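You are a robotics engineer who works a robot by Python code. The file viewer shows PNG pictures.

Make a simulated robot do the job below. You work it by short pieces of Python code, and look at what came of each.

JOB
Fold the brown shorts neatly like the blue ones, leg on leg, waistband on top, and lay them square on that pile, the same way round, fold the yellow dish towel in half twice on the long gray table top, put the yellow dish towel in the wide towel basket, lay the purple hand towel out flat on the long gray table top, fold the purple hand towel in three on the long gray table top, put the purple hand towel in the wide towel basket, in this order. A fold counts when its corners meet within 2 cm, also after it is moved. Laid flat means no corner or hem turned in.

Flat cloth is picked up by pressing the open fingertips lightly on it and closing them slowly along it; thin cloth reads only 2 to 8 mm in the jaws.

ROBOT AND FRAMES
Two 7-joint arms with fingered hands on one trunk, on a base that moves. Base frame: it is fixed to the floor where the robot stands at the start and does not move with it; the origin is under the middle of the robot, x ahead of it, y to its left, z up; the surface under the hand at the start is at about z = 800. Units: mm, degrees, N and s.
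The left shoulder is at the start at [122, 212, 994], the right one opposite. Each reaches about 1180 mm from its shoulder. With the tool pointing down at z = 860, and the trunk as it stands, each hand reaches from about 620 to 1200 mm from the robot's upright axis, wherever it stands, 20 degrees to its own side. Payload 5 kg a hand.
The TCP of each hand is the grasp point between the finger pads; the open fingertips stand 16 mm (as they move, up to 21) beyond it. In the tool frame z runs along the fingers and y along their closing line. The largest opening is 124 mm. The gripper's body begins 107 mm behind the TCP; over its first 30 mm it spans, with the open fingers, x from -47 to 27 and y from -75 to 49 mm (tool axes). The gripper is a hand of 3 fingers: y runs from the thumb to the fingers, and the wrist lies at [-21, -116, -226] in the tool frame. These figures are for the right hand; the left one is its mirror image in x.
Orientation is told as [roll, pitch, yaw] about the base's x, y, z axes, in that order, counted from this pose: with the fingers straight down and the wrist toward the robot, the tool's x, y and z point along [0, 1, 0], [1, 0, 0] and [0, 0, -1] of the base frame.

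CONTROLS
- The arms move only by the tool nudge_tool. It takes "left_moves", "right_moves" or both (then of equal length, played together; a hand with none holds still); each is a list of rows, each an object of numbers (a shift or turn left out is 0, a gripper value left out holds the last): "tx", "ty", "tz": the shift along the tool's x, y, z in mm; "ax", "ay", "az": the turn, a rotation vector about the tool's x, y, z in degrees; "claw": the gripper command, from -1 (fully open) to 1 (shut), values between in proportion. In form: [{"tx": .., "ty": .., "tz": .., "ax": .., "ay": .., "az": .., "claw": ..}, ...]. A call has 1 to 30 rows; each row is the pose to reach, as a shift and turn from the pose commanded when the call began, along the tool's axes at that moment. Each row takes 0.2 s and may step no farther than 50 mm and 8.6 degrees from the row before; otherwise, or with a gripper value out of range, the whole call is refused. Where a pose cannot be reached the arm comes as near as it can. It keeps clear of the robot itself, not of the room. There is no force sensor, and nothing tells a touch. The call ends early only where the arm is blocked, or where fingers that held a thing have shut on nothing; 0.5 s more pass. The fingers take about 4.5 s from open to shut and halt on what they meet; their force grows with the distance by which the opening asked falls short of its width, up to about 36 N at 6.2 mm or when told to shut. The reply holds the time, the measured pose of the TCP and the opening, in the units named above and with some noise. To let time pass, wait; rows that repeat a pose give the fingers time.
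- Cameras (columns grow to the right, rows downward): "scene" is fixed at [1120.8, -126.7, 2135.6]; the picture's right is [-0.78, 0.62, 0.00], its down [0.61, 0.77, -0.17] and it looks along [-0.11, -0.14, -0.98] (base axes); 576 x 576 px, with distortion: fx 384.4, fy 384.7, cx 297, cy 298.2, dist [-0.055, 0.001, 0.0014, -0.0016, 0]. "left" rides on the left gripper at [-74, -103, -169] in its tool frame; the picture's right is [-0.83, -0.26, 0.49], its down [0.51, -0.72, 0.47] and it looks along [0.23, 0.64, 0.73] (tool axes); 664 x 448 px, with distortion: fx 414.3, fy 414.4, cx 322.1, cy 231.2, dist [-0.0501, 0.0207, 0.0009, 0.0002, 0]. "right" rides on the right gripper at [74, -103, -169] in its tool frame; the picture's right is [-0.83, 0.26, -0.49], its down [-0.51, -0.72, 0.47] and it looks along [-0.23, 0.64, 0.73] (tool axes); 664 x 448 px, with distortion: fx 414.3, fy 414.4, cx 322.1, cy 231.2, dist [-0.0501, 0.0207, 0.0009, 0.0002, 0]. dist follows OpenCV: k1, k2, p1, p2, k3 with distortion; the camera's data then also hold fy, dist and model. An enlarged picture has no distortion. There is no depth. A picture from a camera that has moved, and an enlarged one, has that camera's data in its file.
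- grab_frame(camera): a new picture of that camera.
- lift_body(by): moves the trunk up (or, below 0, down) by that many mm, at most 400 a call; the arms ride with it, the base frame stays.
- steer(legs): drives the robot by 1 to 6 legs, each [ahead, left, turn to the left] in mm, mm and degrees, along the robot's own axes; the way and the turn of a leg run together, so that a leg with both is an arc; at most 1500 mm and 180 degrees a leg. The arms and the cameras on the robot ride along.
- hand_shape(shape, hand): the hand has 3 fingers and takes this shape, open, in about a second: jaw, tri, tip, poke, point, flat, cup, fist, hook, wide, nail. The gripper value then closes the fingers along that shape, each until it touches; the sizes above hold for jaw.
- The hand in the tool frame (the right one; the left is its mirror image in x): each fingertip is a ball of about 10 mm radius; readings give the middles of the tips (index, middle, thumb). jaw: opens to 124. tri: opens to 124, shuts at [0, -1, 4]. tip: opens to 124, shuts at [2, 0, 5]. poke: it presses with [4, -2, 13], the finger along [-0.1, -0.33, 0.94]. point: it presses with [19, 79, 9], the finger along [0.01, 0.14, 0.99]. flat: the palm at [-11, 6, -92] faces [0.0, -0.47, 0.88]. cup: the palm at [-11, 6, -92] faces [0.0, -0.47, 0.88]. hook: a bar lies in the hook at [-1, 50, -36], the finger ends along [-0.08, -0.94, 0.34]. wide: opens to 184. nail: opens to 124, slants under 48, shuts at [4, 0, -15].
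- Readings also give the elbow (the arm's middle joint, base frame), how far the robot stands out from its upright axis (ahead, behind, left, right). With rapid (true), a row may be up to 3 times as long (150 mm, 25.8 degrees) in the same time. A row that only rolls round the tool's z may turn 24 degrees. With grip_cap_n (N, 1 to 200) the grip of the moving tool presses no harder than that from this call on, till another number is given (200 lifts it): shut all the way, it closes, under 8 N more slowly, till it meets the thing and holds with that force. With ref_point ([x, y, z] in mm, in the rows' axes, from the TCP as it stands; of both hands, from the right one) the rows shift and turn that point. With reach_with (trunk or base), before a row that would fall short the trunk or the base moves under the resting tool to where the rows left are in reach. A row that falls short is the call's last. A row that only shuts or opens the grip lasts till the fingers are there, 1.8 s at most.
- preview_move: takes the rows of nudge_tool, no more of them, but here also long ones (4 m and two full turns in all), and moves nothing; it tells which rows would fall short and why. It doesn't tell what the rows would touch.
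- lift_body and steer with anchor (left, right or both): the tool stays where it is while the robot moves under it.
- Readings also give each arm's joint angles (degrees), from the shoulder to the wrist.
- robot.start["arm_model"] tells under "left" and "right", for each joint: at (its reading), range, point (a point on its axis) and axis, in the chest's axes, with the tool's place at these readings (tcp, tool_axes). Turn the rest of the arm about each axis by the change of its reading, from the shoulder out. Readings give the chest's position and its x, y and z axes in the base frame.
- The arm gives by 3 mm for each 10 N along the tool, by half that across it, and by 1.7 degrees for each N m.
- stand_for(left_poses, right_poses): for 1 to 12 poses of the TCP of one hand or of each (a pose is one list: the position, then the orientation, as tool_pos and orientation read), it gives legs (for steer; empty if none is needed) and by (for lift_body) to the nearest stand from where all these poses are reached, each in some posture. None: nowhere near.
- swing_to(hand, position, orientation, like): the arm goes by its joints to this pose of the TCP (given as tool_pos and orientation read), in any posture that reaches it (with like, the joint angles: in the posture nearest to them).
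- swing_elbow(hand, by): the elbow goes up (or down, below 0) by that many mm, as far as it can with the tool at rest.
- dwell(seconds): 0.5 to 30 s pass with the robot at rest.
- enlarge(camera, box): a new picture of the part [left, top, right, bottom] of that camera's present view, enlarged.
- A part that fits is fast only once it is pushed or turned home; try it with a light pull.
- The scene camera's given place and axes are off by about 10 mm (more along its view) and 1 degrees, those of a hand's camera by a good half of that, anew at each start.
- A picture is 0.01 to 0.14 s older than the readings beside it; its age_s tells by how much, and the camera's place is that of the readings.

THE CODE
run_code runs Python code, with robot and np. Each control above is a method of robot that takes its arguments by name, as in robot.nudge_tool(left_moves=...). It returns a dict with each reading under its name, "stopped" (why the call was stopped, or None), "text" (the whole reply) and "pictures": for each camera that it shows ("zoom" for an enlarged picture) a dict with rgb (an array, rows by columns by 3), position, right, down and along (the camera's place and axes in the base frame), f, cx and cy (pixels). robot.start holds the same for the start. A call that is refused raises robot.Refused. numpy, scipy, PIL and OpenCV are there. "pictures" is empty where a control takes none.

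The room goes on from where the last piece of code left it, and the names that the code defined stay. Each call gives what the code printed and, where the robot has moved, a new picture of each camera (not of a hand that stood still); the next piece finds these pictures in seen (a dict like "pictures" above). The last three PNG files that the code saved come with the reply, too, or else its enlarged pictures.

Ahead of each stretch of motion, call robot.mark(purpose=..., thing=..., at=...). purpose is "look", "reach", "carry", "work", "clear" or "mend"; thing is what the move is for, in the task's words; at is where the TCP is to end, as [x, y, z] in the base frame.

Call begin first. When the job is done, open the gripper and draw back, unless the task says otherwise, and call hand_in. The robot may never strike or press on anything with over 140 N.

Request:
begin()

```text
The code runs in /workdir/runs/start0.
clock: 0.0
left_tool_pos: [787.0, 64.5, 1033.0]
left_orientation: [-0.3, 0.1, 0.0]
left_grip_width: 123.7
left_shape: jaw
left_fingertips: [[-9.5, 71.6, 3.8], [15.8, 71.6, 5.1], [0.2, -72.3, 2.5]]
left_joint angles: [141.4, 35.8, -70.5, 104.2, 70.4, -98.0, 63.5]
left_elbow: [520.0, 464.0, 1082.1]
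right_tool_pos: [599.8, -351.0, 1032.4]
right_orientation: [-0.2, 0.2, -0.1]
right_grip_width: 123.7
right_shape: jaw
right_fingertips: [[9.5, 71.0, 3.5], [-16.5, 72.2, 4.9], [-0.4, -72.2, 2.2]]
right_joint angles: [130.7, 76.2, -49.9, 126.9, -94.3, 98.3, -132.5]
right_elbow: [263.0, -669.7, 1017.1]
trunk travel left (down, up): [-186.0, 377.0]
robot x, y, heading: [-0.5, -3.3, 0.1]
stands out: [880.0, 300.0, 550.0, 760.0]
chest position: [106.5, 0.1, 1007.2]
chest axes: [[0.7574, 0.0, -0.653], [0.0, 1.0, 0.0], [0.653, 0.0, 0.7574]]
at 0 s; pictures: scene, right, left
```

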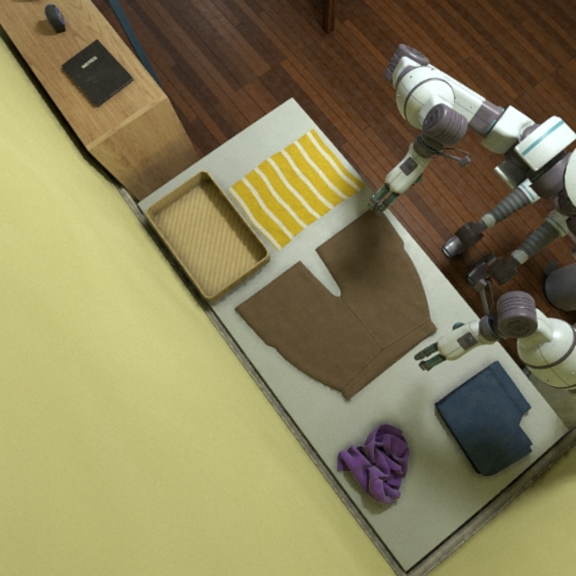

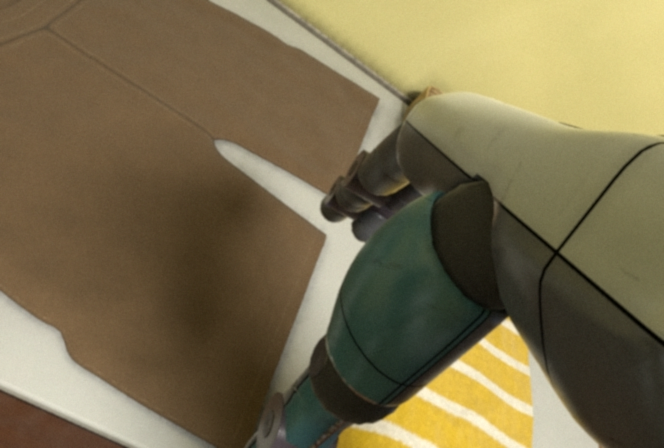

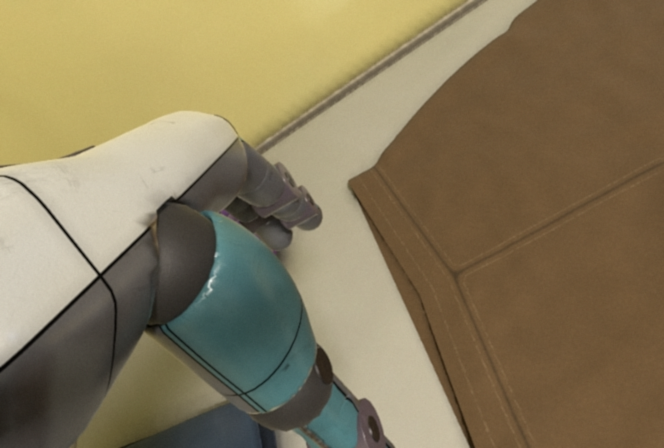

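```python
import cv2, json
from PIL import Image
print(robot.start.keys())
for k,v in robot.start['pictures'].items():
    print(k,{a:(b if a!='rgb' else b.shape) for a,b in v.items()})
print(json.dumps(robot.start['arm_model'],default=str))
for nm,box in [('blue',[420,345,550,485]),('brown',[225,190,455,420]),('purple',[320,405,430,515])]:
    r=robot.enlarge(camera='scene',box=box)
    p=r['pictures']['zoom']
    print({a:(b if a!='rgb' else b.shape) for a,b in p.items()})
    globals()['z_'+nm]=p
```

```text
dict_keys(['stopped', 'text', 'clock', 'left_tool_pos', 'left_orientation', 'left_grip_width', 'left_shape', 'left_fingertips', 'left_joint angles', 'left_elbow', 'right_tool_pos', 'right_orientation', 'right_grip_width', 'right_shape', 'right_fingertips', 'right_joint angles', 'right_elbow', 'trunk travel left (down, up)', 'robot x, y, heading', 'stands out', 'chest position', 'chest axes', 'pictures', 'arm_model'])
scene {'position': array([1120.8, -126.7, 2135.6]), 'right': array([-0.7835,  0.6214,  0.    ]), 'down': array([ 0.612 ,  0.7716, -0.1735]), 'along': array([-0.1078, -0.1359, -0.9848]), 'f': 384.4, 'cx': 297.0, 'cy': 298.2, 'fy': 384.7, 'dist': array([-0.055 ,  0.001 ,  0.0014, -0.0016,  0.    ]), 'model': 'radial', 'age_s': 0.054, 'rgb': (576, 576, 3)}
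right {'position': array([ 497.4, -276.3, 1202.4]), 'right': array([ 0.2632, -0.8284,  0.4945]), 'down': array([-0.7235, -0.5086, -0.4669]), 'along': array([ 0.6383, -0.2348, -0.7332]), 'f': 414.3, 'cx': 322.1, 'cy': 231.2, 'fy': 414.4, 'dist': array([-0.0501,  0.0207,  0.0009,  0.0002,  0.    ]), 'model': 'radial', 'age_s': 0.037, 'rgb': (448, 664, 3)}
left {'position': array([ 683.3,   -7.5, 1202.2]), 'right': array([-0.2616, -0.8333, -0.4869]), 'down': array([-0.7234,  0.5032, -0.4728]), 'along': array([ 0.639 ,  0.2286, -0.7345]), 'f': 414.3, 'cx': 322.1, 'cy': 231.2, 'fy': 414.4, 'dist': array([-0.0501,  0.0207,  0.0009,  0.0002,  0.    ]), 'model': 'radial', 'age_s': 0.026, 'rgb': (448, 664, 3)}
{"left": {"at": [141.43, 35.76, -70.46, 104.15, 70.4, -98.01, 63.47], "range": [[-66.0, 170.0], [-23.0, 147.0], [-147.0, 147.0], [2.0, 144.0], [-164.0, 164.0], [-115.0, 115.0], [-172.0, 172.0]], "point": [[20.0, 127.9, 0.0], [20.0, 211.7, 0.0], [92.6, 295.6, 91.0], [265.0, 463.9, 326.5], [277.0, 352.5, 419.8], [263.7, 87.0, 559.4], [317.5, 86.8, 547.6]], "axis": [[0.0, -1.0, 0.0], [-0.7818, 0.0, 0.6235], [-0.5059, -0.5844, -0.6344], [0.8587, -0.2714, -0.4347], [0.0443, 0.8844, -0.4647], [-0.1929, -0.4488, -0.8726], [-0.9768, 0.0039, 0.2139]], "slides": [false, false, false, false, false, false, false], "tcp": [498.4, 64.6, 463.8], "tool_axes": [[0.0033, 1.0, -0.0031], [0.7587, -0.0004, 0.6514], [0.6514, -0.0045, -0.7587]]}, "right": {"at": [130.74, 76.19, -49.95, 126.92, -94.35, 98.27, -132.55], "range": [[-66.0, 170.0], [-23.0, 147.0], [-147.0, 147.0], [2.0, 144.0], [-164.0, 164.0], [-115.0, 115.0], [-172.0, 172.0]], "point": [[20.0, -128.0, 0.0], [20.0, -211.7, 0.0], [45.9, -351.1, 22.3], [111.6, -669.8, 109.4], [120.8, -590.6, 231.6], [122.5, -371.6, 437.0], [176.2, -371.8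, 425.1]], "axis": [[0.0, -1.0, 0.0], [0.6526, 0.0, -0.7577], [0.1808, -0.9711, 0.1558], [-0.973, -0.1536, 0.1721], [0.0058, 0.7294, 0.684], [-0.1562, 0.6763, -0.7199], [0.9766, -0.0034, -0.2151]], "slides": [false, false, false, false, false, false, false], "tcp": [357.2, -351.1, 341.0], "tool_axes": [[0.0034, 1.0, -0.0006], [0.7595, -0.0022, 0.6505], [0.6505, -0.0027, -0.7595]]}}
{'position': array([1120.8, -126.7, 2135.6]), 'right': array([-0.7835,  0.6214,  0.    ]), 'down': array([ 0.612 ,  0.7716, -0.1735]), 'along': array([-0.1078, -0.1359, -0.9848]), 'f': 1505.4, 'cx': -471.9, 'cy': -184.3, 'age_s': 0.054, 'rgb': (576, 576, 3)}
{'position': array([1120.8, -126.7, 2135.6]), 'right': array([-0.7835,  0.6214,  0.    ]), 'down': array([ 0.612 ,  0.7716, -0.1735]), 'along': array([-0.1078, -0.1359, -0.9848]), 'f': 948.0, 'cx': 178.9, 'cy': 271.3, 'age_s': 0.054, 'rgb': (576, 576, 3)}
{'position': array([1120.8, -126.7, 2135.6]), 'right': array([-0.7835,  0.6214,  0.    ]), 'down': array([ 0.612 ,  0.7716, -0.1735]), 'along': array([-0.1078, -0.1359, -0.9848]), 'f': 1929.5, 'cx': -113.1, 'cy': -537.5, 'age_s': 0.054, 'rgb': (576, 576, 3)}
at 0 s; pictures: 002_zoom.png, 003_zoom.png, 004_zoom.png
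```

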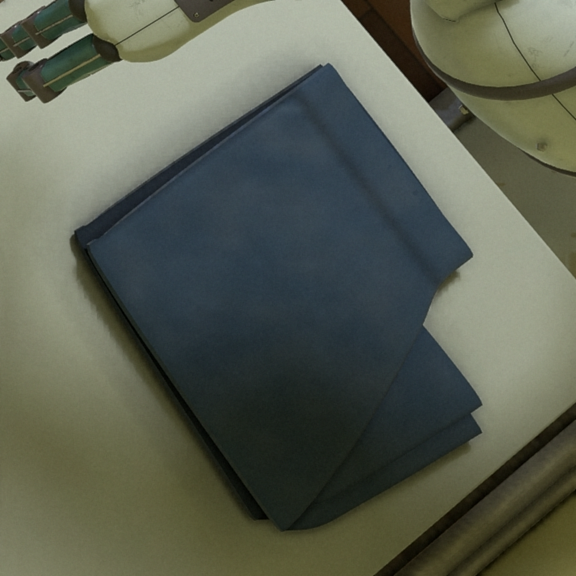

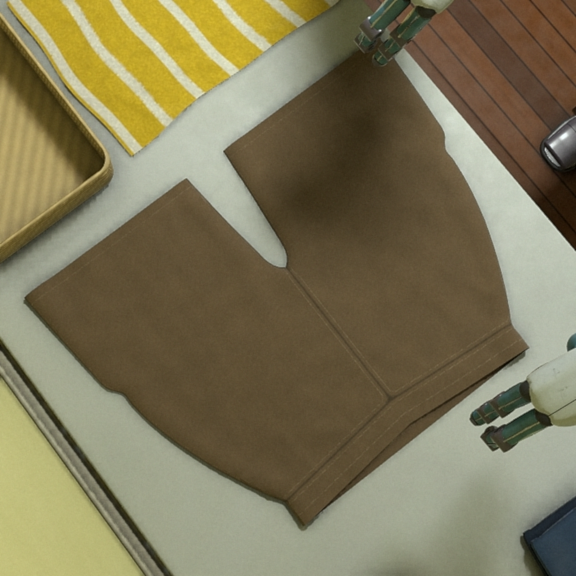

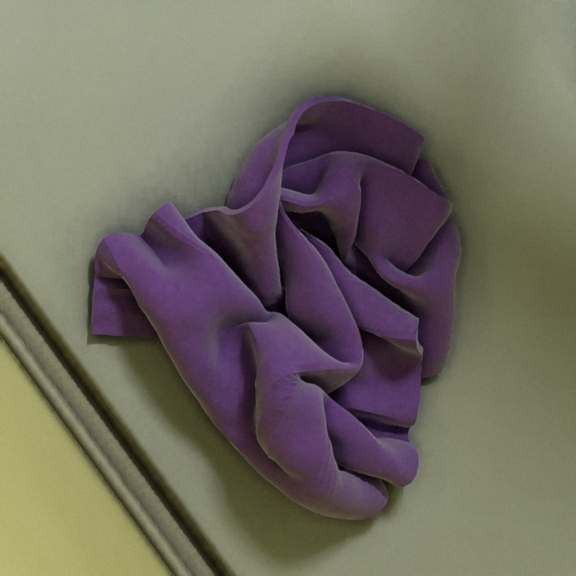

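```python
from scipy.spatial.transform import Rotation as Rot
def proj(c,P):
    P=np.asarray(P,float); d=P-np.array(c['position'])
    x=d@np.array(c['right']);y=d@np.array(c['down']);z=d@np.array(c['along'])
    x=x/z;y=y/z
    if 'dist' in c:
        k1,k2,p1,p2,k3=c['dist'];r2=x*x+y*y
        s=1+k1*r2+k2*r2**2+k3*r2**3
        x,y=x*s+2*p1*x*y+p2*(r2+2*x*x),y*s+p1*(r2+2*y*y)+2*p2*x*y
    return np.stack([c['f']*x+c['cx'],c.get('fy',c['f'])*y+c['cy']],-1)
def ray(c,u,v):
    if 'dist' in c:
        K=np.array([[c['f'],0,c['cx']],[0,c.get('fy',c['f']),c['cy']],[0,0,1]])
        x,y=cv2.undistortPoints(np.array([[[u,v]]],float),K,np.array(c['dist']))[0,0]
    else: x=(u-c['cx'])/c['f'];y=(v-c['cy'])/c['f']
    d=x*np.array(c['right'])+y*np.array(c['down'])+np.array(c['along'])
    return d/np.linalg.norm(d)
def hit(c,u,v,z=800):
    d=ray(c,u,v);p=np.array(c['position']);return p+d*(z-p[2])/d[2]
def tri(*obs):
    A=np.zeros((3,3));b=np.zeros(3)
    for c,u,v in obs:
        d=ray(c,u,v);M=np.eye(3)-np.outer(d,d);A+=M;b+=M@np.array(c['position'])
    P=np.linalg.solve(A,b)
    return P,[round(float(np.linalg.norm(np.cross(P-np.array(c['position']),ray(c,u,v)))),1) for c,u,v in obs]
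def ortho(c,xr,yr,z=800,s=1.0,name=None,grid=100,gain=1.0,pts=None):
    xs=np.arange(xr[1],xr[0],-1/s);ys=np.arange(yr[1],yr[0],-1/s)
    Y,X=np.meshgrid(ys,xs);P=np.stack([X,Y,np.full_like(X,z)],-1)
    uv=proj(c,P).astype(np.float32)
    dz=(P-np.array(c['position']))@np.array(c['along'])
    uv[dz<20]=-100
    im=cv2.remap(c['rgb'],uv[...,0],uv[...,1],cv2.INTER_CUBIC)
    if gain!=1: im=(255*(im/255.)**(1/gain)).astype(np.uint8)
    im=np.ascontiguousarray(im)
    if grid:
        ov=im.copy()
        for x in range(int(np.ceil(xr[0]/grid)*grid),xr[1],grid):
            r=int(round((xr[1]-x)*s));cv2.line(ov,(0,r),(im.shape[1],r),(255,255,255),1);cv2.putText(im,str(x),(2,r-2),0,0.4,(255,0,0),1);cv2.putText(ov,str(x),(2,r-2),0,0.4,(255,0,0),1)
        for y in range(int(np.ceil(yr[0]/grid)*grid),yr[1],grid):
            r=int(round((yr[1]-y)*s));cv2.line(ov,(r,0),(r,im.shape[0]),(255,255,255),1);cv2.putText(im,str(y),(r+2,12),0,0.4,(255,0,0),1);cv2.putText(ov,str(y),(r+2,12),0,0.4,(255,0,0),1)
        im=cv2.addWeighted(im,0.7,ov,0.3,0)
    if pts is not None:
        for p in pts: cv2.circle(im,(int(round((yr[1]-p[1])*s)),int(round((xr[1]-p[0])*s))),3,(255,0,0),1)
    if name: Image.fromarray(im).save(name)
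    return im
S0=robot.start['pictures']['scene'];L0=robot.start['pictures']['left'];R0=robot.start['pictures']['right']
ortho(S0,(350,1300),(-1100,750),s=0.75,name='o.png')
ortho(z_blue,(450,1000),(50,600),z=830,s=1.6,name='b.png',gain=1.8,grid=50)
# triangulate
print('crotch',tri((z_brown,287,267),(R0,216,140)))
print('leg inner near',tri((z_brown,224,151),(R0,326,236)))
print('leg far outer',tri((z_brown,24,299),(R0,379,98)))
print('waist far',tri((z_brown,305,528),(L0,348,181)))
print('waist mid',tri((z_brown,389,399),(L0,457,274),(R0,47,28)))
ortho(R0,(450,1200),(-700,50),s=1,name='r.png')
```

```text
crotch (array([ 856.40079051, -224.51517042,  829.01370485]), [6.9, 6.9])
leg inner near (array([ 818.74173665, -403.17285976,  829.51542487]), [0.6, 0.6])
leg far outer (array([1171.34694106, -412.65000122,  821.30727052]), [0.6, 0.6])
waist far (array([1062.18302012,   62.40250299,  825.94641223]), [8.4, 8.4])
waist mid (array([868.75493065,  -1.43025598, 827.87772075]), [13.2, 4.9, 9.9])
at 0 s; pictures: o.png, b.png, r.png
```

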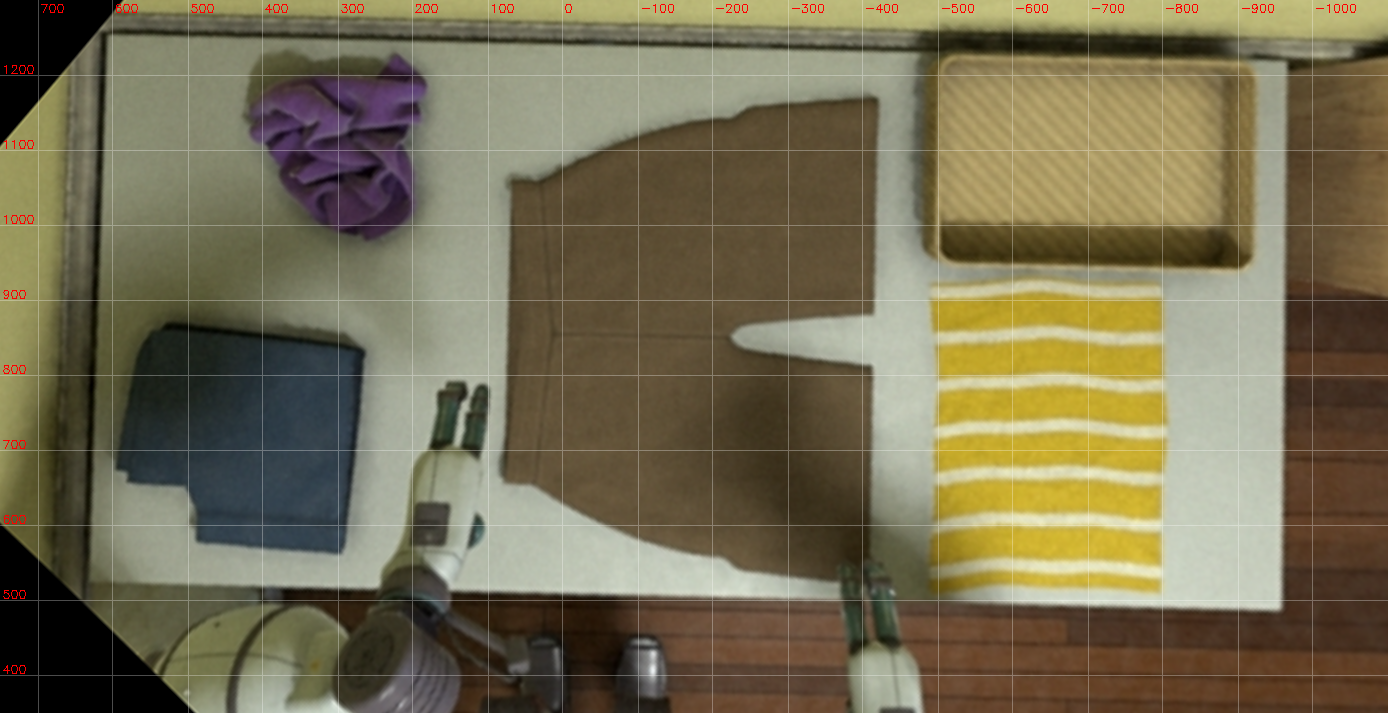

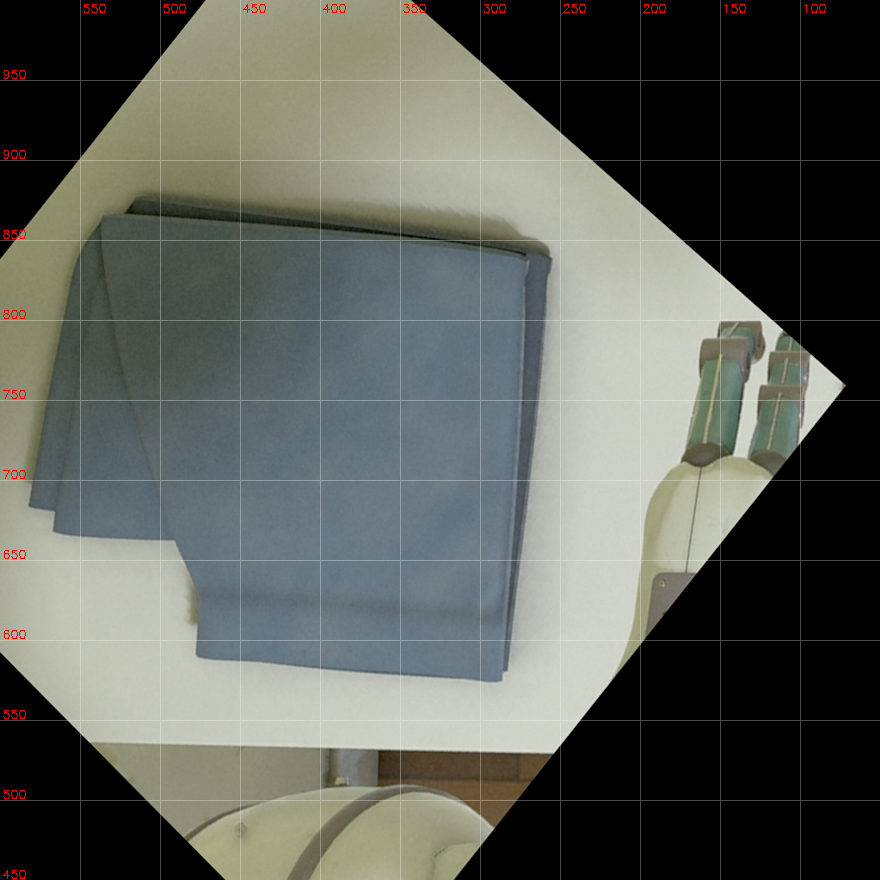

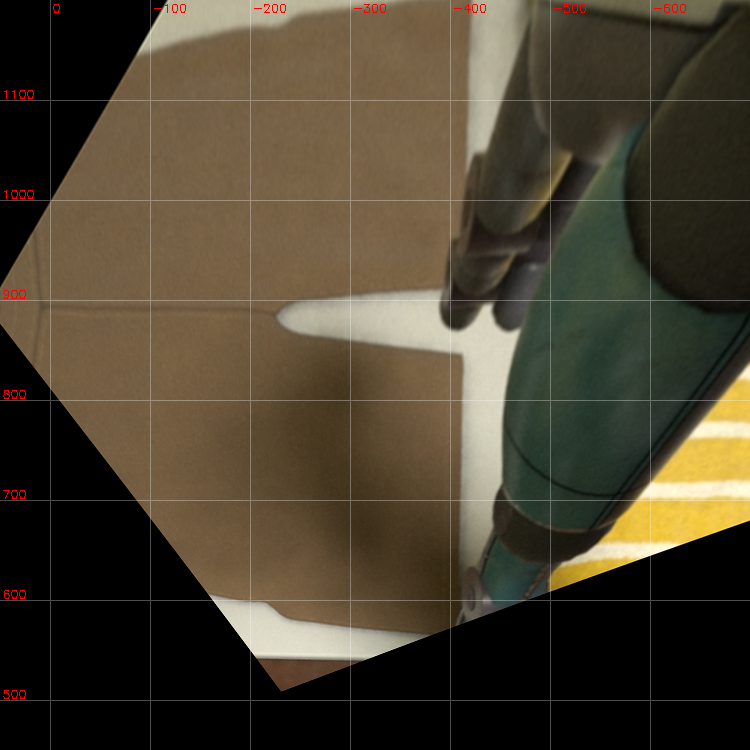

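```python
def zoom(cam,box):
    return robot.enlarge(camera=cam,box=box)['pictures']['zoom']
def gam(im,g): return (255*(im/255.)**(1/g)).astype(np.uint8)
zb1=zoom('scene',[455,355,545,445]); zb2=zoom('scene',[455,395,545,485]); zb3=zoom('scene',[425,365,515,455])
def stretch(im,lo=15,hi=130): return np.clip((im.astype(float)-lo)/(hi-lo)*255,0,255).astype(np.uint8)
Image.fromarray(np.hstack([stretch(zb1['rgb']),stretch(zb2['rgb'],5,90),stretch(zb3['rgb'])])).save('a.png')
zl=zoom('left',[100,330,320,448])
Image.fromarray(gam(zl['rgb'],1.6)).save('b.png')
print(tri((L0,457,274),(R0,47,28)))
zh1=zoom('scene',[400,310,490,400]); zh2=zoom('scene',[345,150,435,240])
Image.fromarray(np.hstack([zh1['rgb'],zh2['rgb']])).save('c.png')
```

```text
(array([879.55431659,  -4.13159072, 815.09062623]), [0.1, 0.1])
at 0 s; pictures: a.png, b.png, c.png
```

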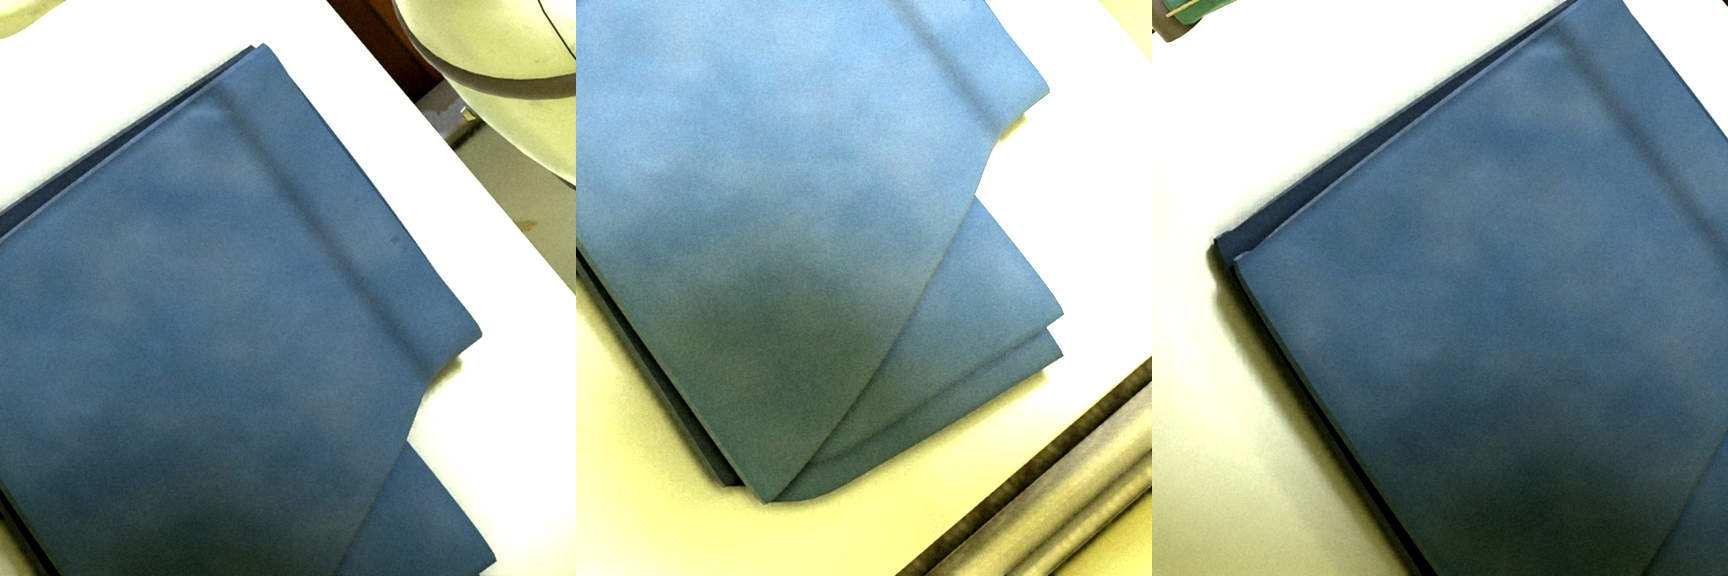

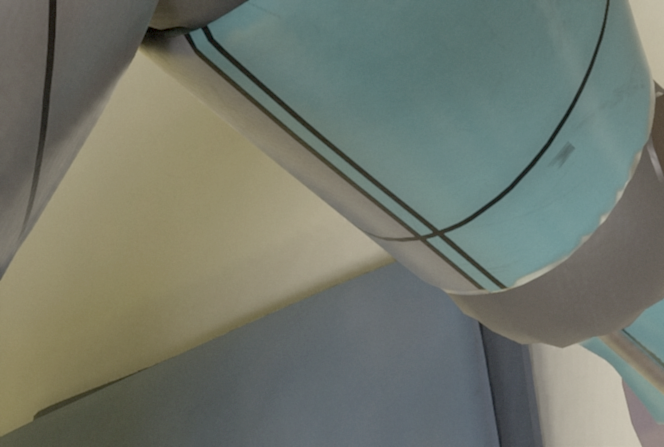

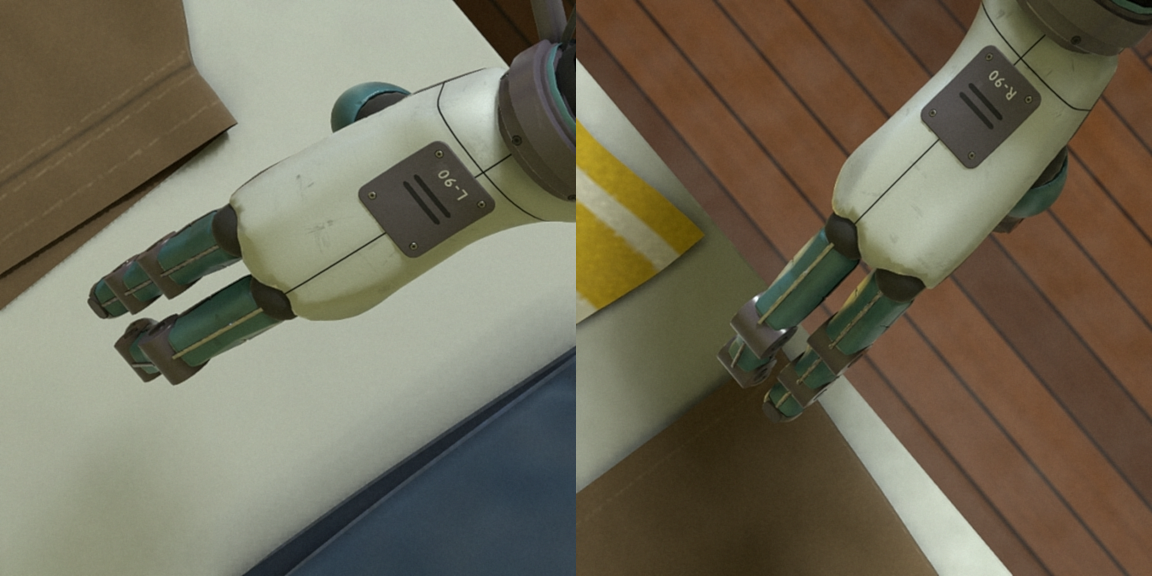

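```python
Rb=np.array([[0,1,0],[1,0,0],[0,0,-1.]]).T
def R_of(o): return Rot.from_euler('xyz',o,degrees=True).as_matrix()@Rb
st=robot.start
zr=zoom('right',[290,150,430,260]); zl=zoom('left',[220,150,360,260])
def ov(c,hand,st):
    im=c['rgb'].copy()
    R=R_of(st[hand+'_orientation']);p=np.array(st[hand+'_tool_pos'])
    for t in st[hand+'_fingertips']:
        P=p+R@np.array(t);uv=proj(c,P);d=(P-c['position'])@c['along']
        cv2.circle(im,(int(uv[0]),int(uv[1])),int(10*c['f']/d),(255,0,0),1);print(hand,uv)
    return im
Image.fromarray(np.hstack([gam(ov(zl,'left',st),1.4),gam(ov(zr,'right',st),1.4)])).save('a.png')
Image.fromarray(np.hstack([ov(zh1,'left',st),ov(zh2,'right',st)])).save('b.png')
Image.fromarray(np.vstack([cv2.resize(gam(R0['rgb'],1.2),None,fx=2,fy=2,interpolation=cv2.INTER_CUBIC),cv2.resize(gam(L0['rgb'],1.2),None,fx=2,fy=2,interpolation=cv2.INTER_CUBIC)[:600]])).save('c.png')
```

```text
left [372.49240057 240.64575053]
left [243.73488478 329.25847149]
left [ 618.98215635 1305.83551238]
right [269.07899003 256.82816278]
right [402.22565749 342.40081401]
right [  23.89449223 1322.57242065]
left [ 51.56756133 304.41980525]
left [ 86.98171112 348.02512202]
left [298.11199791 126.94983269]
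right [148.6327814  428.51944867]
right [112.05595828 391.55991338]
right [357.60131121 242.16816726]
at 0 s; pictures: a.png, b.png, c.png
```

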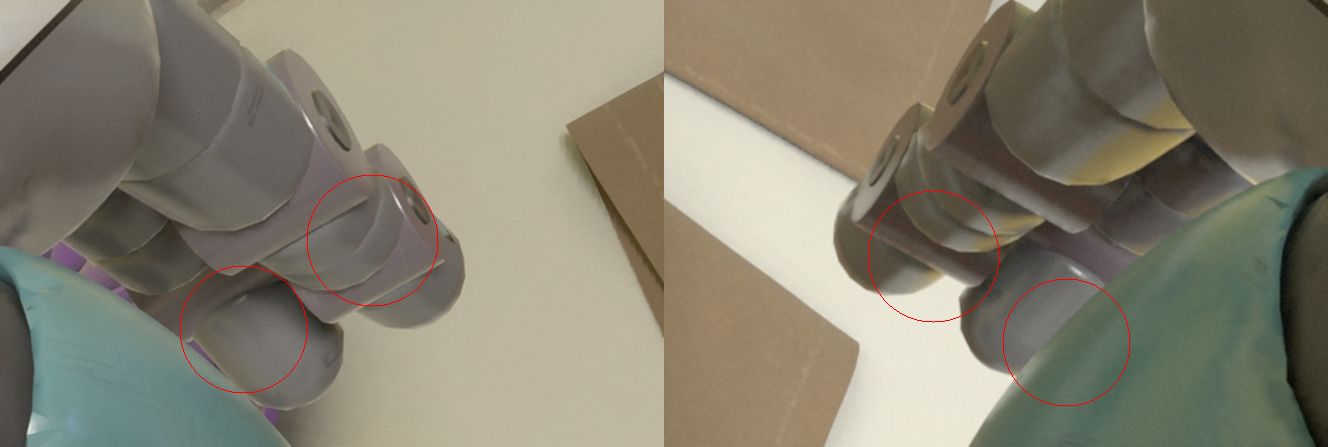

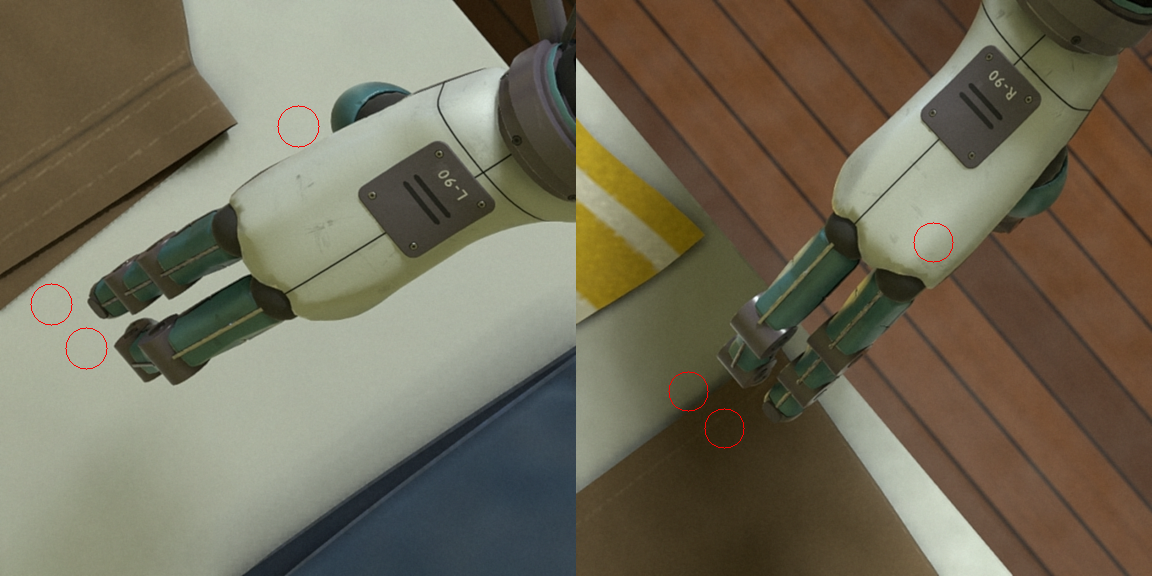

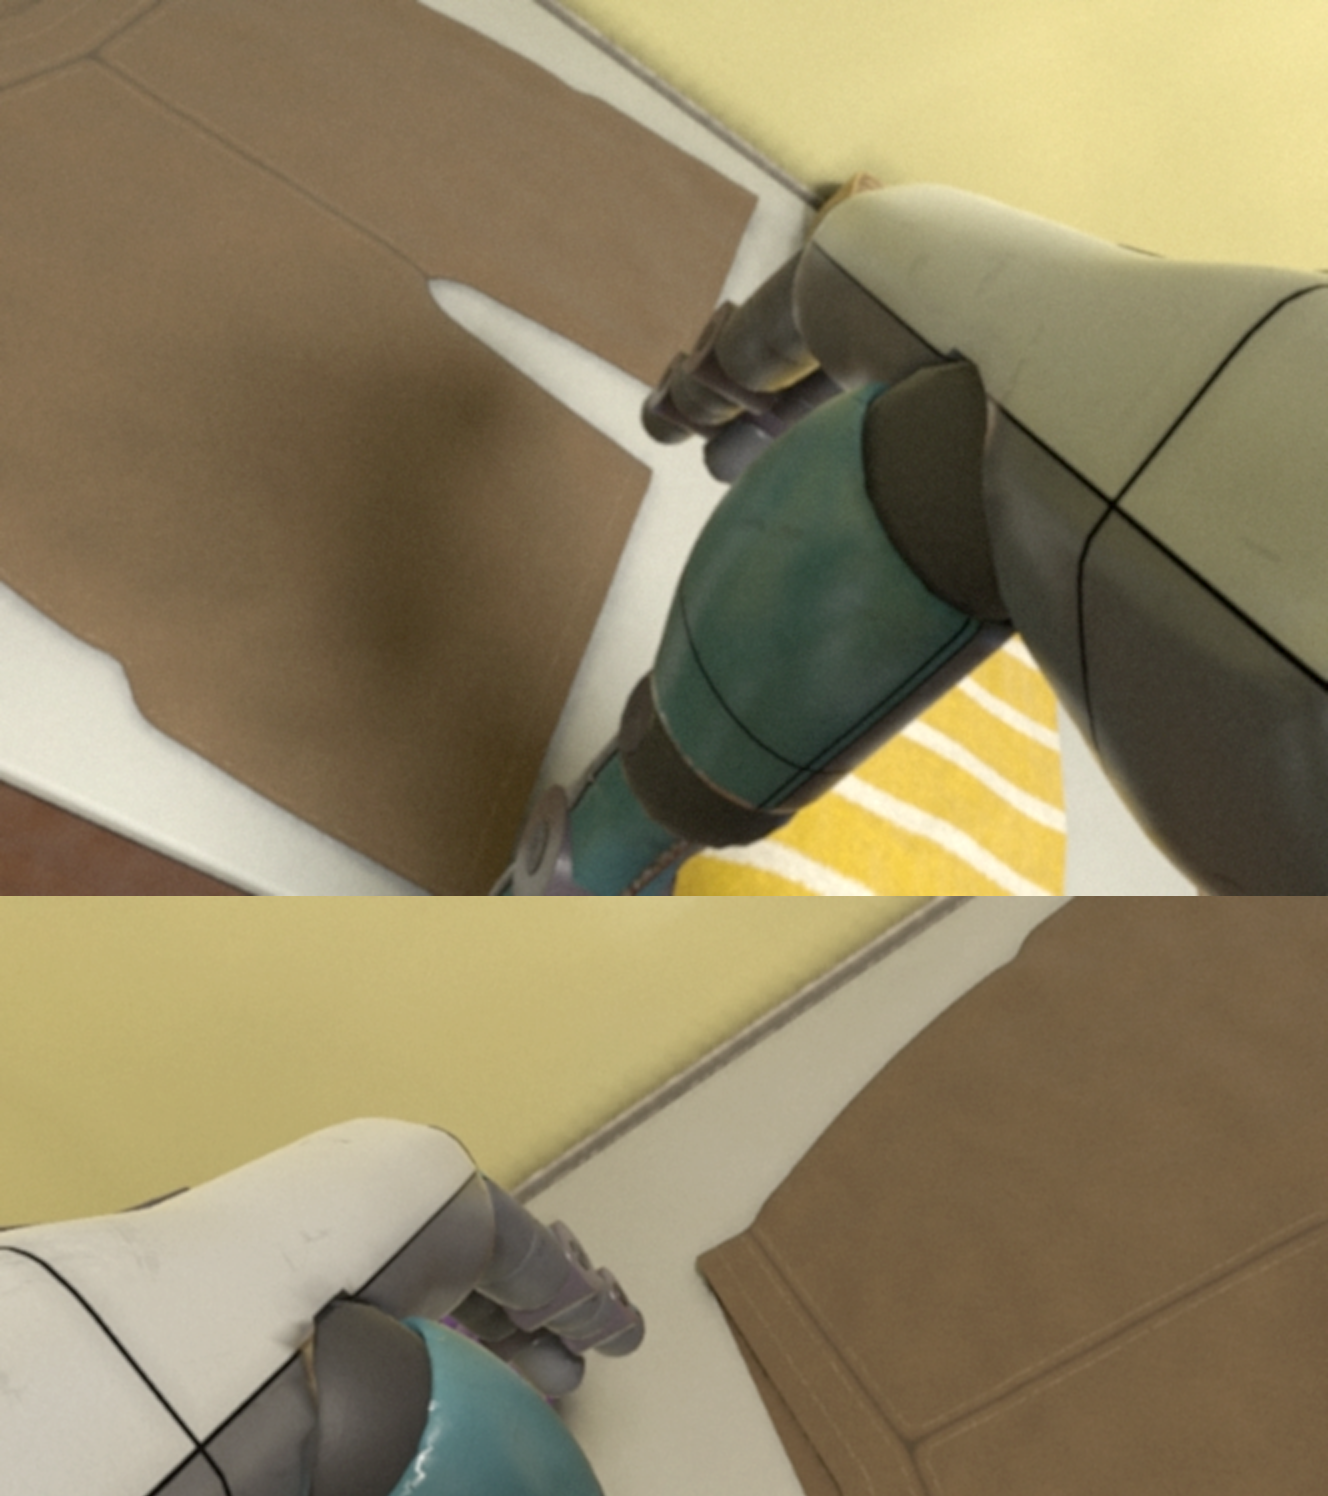

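```python
from scipy.optimize import least_squares
def corr(c,p):
    M=np.array([c['right'],c['down'],c['along']]).T
    u,_,vt=np.linalg.svd(M);M=u@vt
    M2=M@Rot.from_rotvec(p[3:6],degrees=True).as_matrix()
    d=dict(c);d['position']=np.array(c['position'])+M@p[:3]
    d['right'],d['down'],d['along']=M2.T
    return d
def h2(u,v): return ((u+.5)/2-.5,(v+.5)/2-.5)
PT={ # name:(dz, sigma dz, [(cam name, pic, u, v, sigma px)])
'crotch':(3,2,[('scene',z_brown,286,267,1.5),('right',R0,*h2(429,281),1)]),
'hin':(3,2,[('scene',z_brown,224,151,1.2),('right',R0,*h2(652,471),.7)]),
'hfo':(3,2,[('scene',z_brown,24,299,1.2),('right',R0,*h2(757,197),.7)]),
'nstep':(3,2,[('scene',z_brown,445,137,2),('right',R0,*h2(140,714),2)]),
'wmid':(4,2,[('scene',z_brown,389,399,1.2),('right',R0,*h2(96,56),.7),('left',L0,*h2(915,1445-896),.7)]),
'wfar':(4,2,[('scene',z_brown,305,528,1.2),('left',L0,*h2(697,1260-896),.7)]),
'wfar2':(4,2,[('scene',z_brown,286,501,1.2),('left',L0,*h2(754,1228-896),.7)]),
'fstep':(3,2,[('scene',z_brown,123,393,2),('left',L0,*h2(1016,957-896),1.5),('right',R0,*h2(580,92),2)]),
}
def tipP(st,hand,i): return np.array(st[hand+'_tool_pos'])+R_of(st[hand+'_orientation'])@np.array(st[hand+'_fingertips'][i])
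KN=[('left',zl,tipP(st,'left',0),408,271,8),('left',zl,tipP(st,'left',1),283,350,8),('right',zr,tipP(st,'right',0),226,237,8),('right',zr,tipP(st,'right',1),356,316,8),
('scene',zh1,tipP(st,'left',0),108,299,7),('scene',zh1,tipP(st,'left',1),140,340,7),('scene',zh2,tipP(st,'right',0),207,403,7),('scene',zh2,tipP(st,'right',1),169,360,7)]
CAL={}
def BA(zprior=(803,10)):
    global ZT
    names=list(PT)
    x0=np.concatenate([np.zeros(18),[805]]+[hit(PT[n][2][-1][1],*PT[n][2][-1][2:4],805+PT[n][0]) for n in names])
    idx={'scene':0,'left':6,'right':12}
    def res(x):
        r=list(x[0:6]/[8,8,14,.7,.7,.7])+list(x[6:12]/[4,4,6,.5,.5,.5])+list(x[12:18]/[4,4,6,.5,.5,.5])+[(x[18]-zprior[0])/zprior[1]]
        for i,n in enumerate(names):
            P=x[19+3*i:22+3*i];dz,sz,obs=PT[n];r.append((P[2]-x[18]-dz)/sz)
            for cn,c,u,v,s in obs:
                r+=list((proj(corr(c,x[idx[cn]:idx[cn]+6]),P)-[u,v])/s)
        for cn,c,P,u,v,s in KN:
            r+=list((proj(corr(c,x[idx[cn]:idx[cn]+6]),P)-[u,v])/s)
        return np.array(r)
    o=least_squares(res,x0,loss='soft_l1',f_scale=2)
    cov=np.linalg.inv(o.jac.T@o.jac);sd=np.sqrt(np.diag(cov))
    for k,i in idx.items(): CAL[k]=o.x[i:i+6];print(k,o.x[i:i+6].round(2))
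    ZT=o.x[18];print('ZT',ZT,sd[18],'cost',o.cost,len(o.fun))
    for i,n in enumerate(names): print(n,o.x[19+3*i:22+3*i].round(1),sd[19+3*i:22+3*i].round(1))
    return o
np.set_printoptions(suppress=True,precision=2,linewidth=160)
o=BA();print(o.fun.round(1))
def C(c,n='scene'): return corr(c,CAL[n])
ortho(C(S0),(450,1350),(-1050,700),z=ZT,s=0.85,name='o.png');
```

```text
scene [-1.64  3.27 12.47 -0.22 -1.1  -0.12]
left [-4.97 -3.25 -7.   -0.   -0.02  0.45]
right [ 6.21  3.2  -4.65 -0.03 -0.   -0.23]
ZT 802.7877053890862 3.390917167348091 cost 11.939768562766666 79
crotch [ 879.  -232.   805.1] [2.6 1.7 3.6]
hin [ 841.6 -418.1  804.7] [2.5 2.2 3.4]
hfo [1197.8 -423.9  806.8] [4.  3.1 3.9]
nstep [ 579.  -240.4  805.2] [2.3 2.  3.9]
wmid [886.1  -2.3 807.6] [2.3 1.7 3.6]
wfar [1085.5   59.3  807.5] [3.2 2.1 3.6]
wfar2 [1082.8   15.4  807. ] [3.2 2.  3.6]
fstep [1169.4 -233.1  805.4] [4.1 2.9 3.9]
[-0.2  0.4  0.9 -0.3 -1.6 -0.2 -1.2 -0.8 -1.2 -0.  -0.   0.9  1.6  0.8 -0.8 -0.1 -0.  -0.5 -0.  -0.3  0.2 -0.2  0.1 -0.2 -0.5  0.6  0.1  0.4 -0.1  0.5 -0.1
  0.4 -0.   0.4 -0.3 -0.2 -1.  -0.3 -0.5  0.4 -0.3  0.1 -0.2  0.2 -0.1 -0.   0.3 -0.4 -0.  -0.   0.2  0.1 -0.6 -0.6 -0.4  0.3 -0.2 -0.2  0.7  1.2 -0.3 -1.1
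 -1.  -0.1 -0.9 -0.2  0.1  0.2 -0.   0.4  0.7  0.5 -0.4  1.1  0.1 -0.1  0.4 -0.   1.2]
at 0 s; pictures: o.png
```

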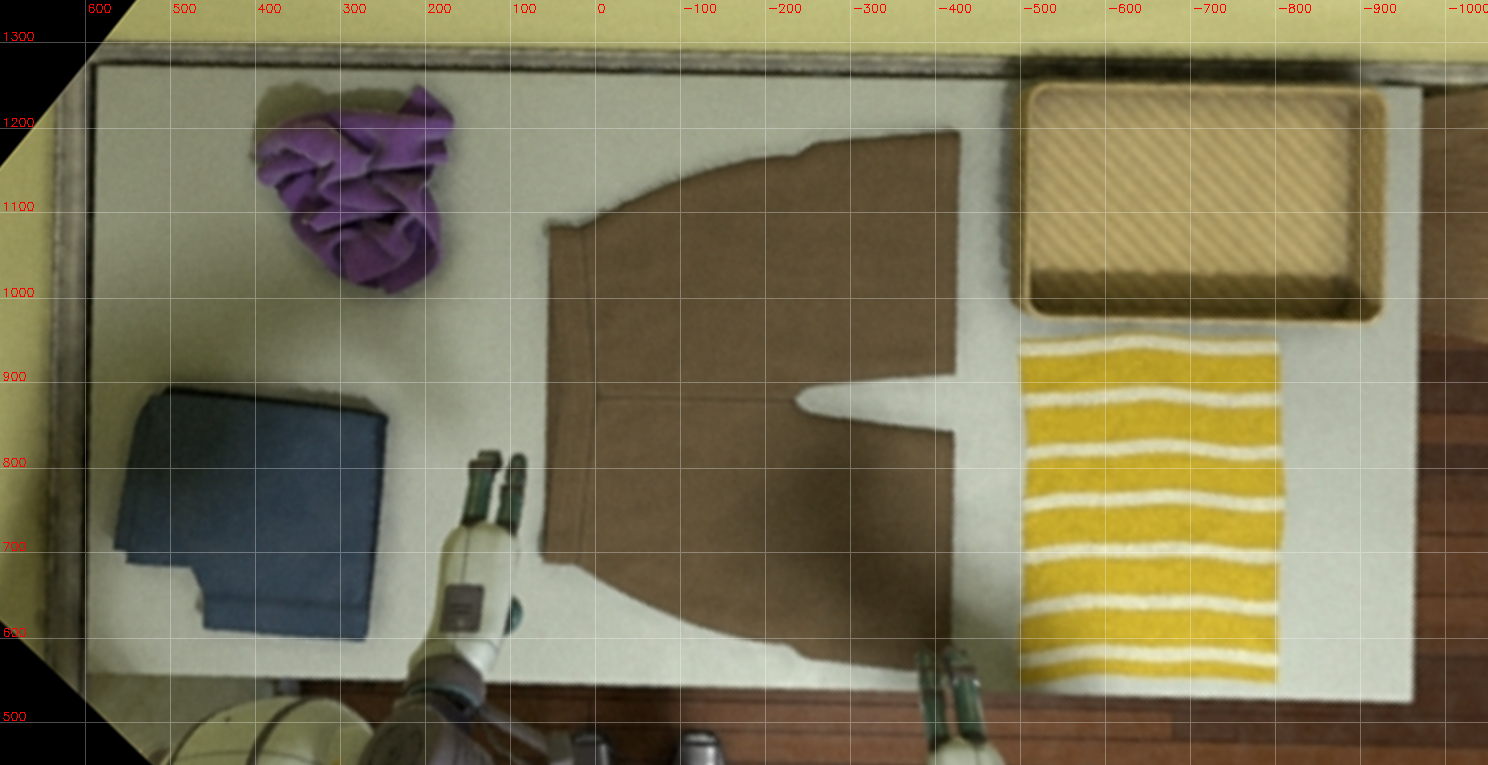

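```python
def avgzoom(cam,box,n=4):
    zs=[zoom(cam,box) for _ in range(n)]
    z=dict(zs[0]);z['rgb']=np.mean([a['rgb'] for a in zs],0).astype(np.uint8);return z
zb=avgzoom('scene',[428,352,540,482],4)
c=C(zb);c2=dict(c)
g=cv2.cvtColor(c['rgb'],cv2.COLOR_RGB2GRAY).astype(np.float32)
gl=np.log(np.clip(g,10,110));hp=gl-cv2.GaussianBlur(gl,(0,0),12)
c2['rgb']=np.repeat(np.clip(128+hp*700,0,255).astype(np.uint8)[...,None],3,2)
a=ortho(c2,(560,930),(220,600),z=825,s=2.2,grid=50);b=ortho(c,(560,930),(220,600),z=825,s=2.2,grid=50,gain=1.8)
Image.fromarray(np.hstack([a,b])).save('a.png')
ortho(C(z_brown),(530,1230),(-470,110),z=805,s=1.5,grid=50,name='b.png',gain=1.3)
ortho(C(L0,'left'),(700,1000),(150,600),z=825,s=2,grid=50,name='c.png',gain=1.5);
```

```text
at 0 s; pictures: a.png, b.png, c.png
```

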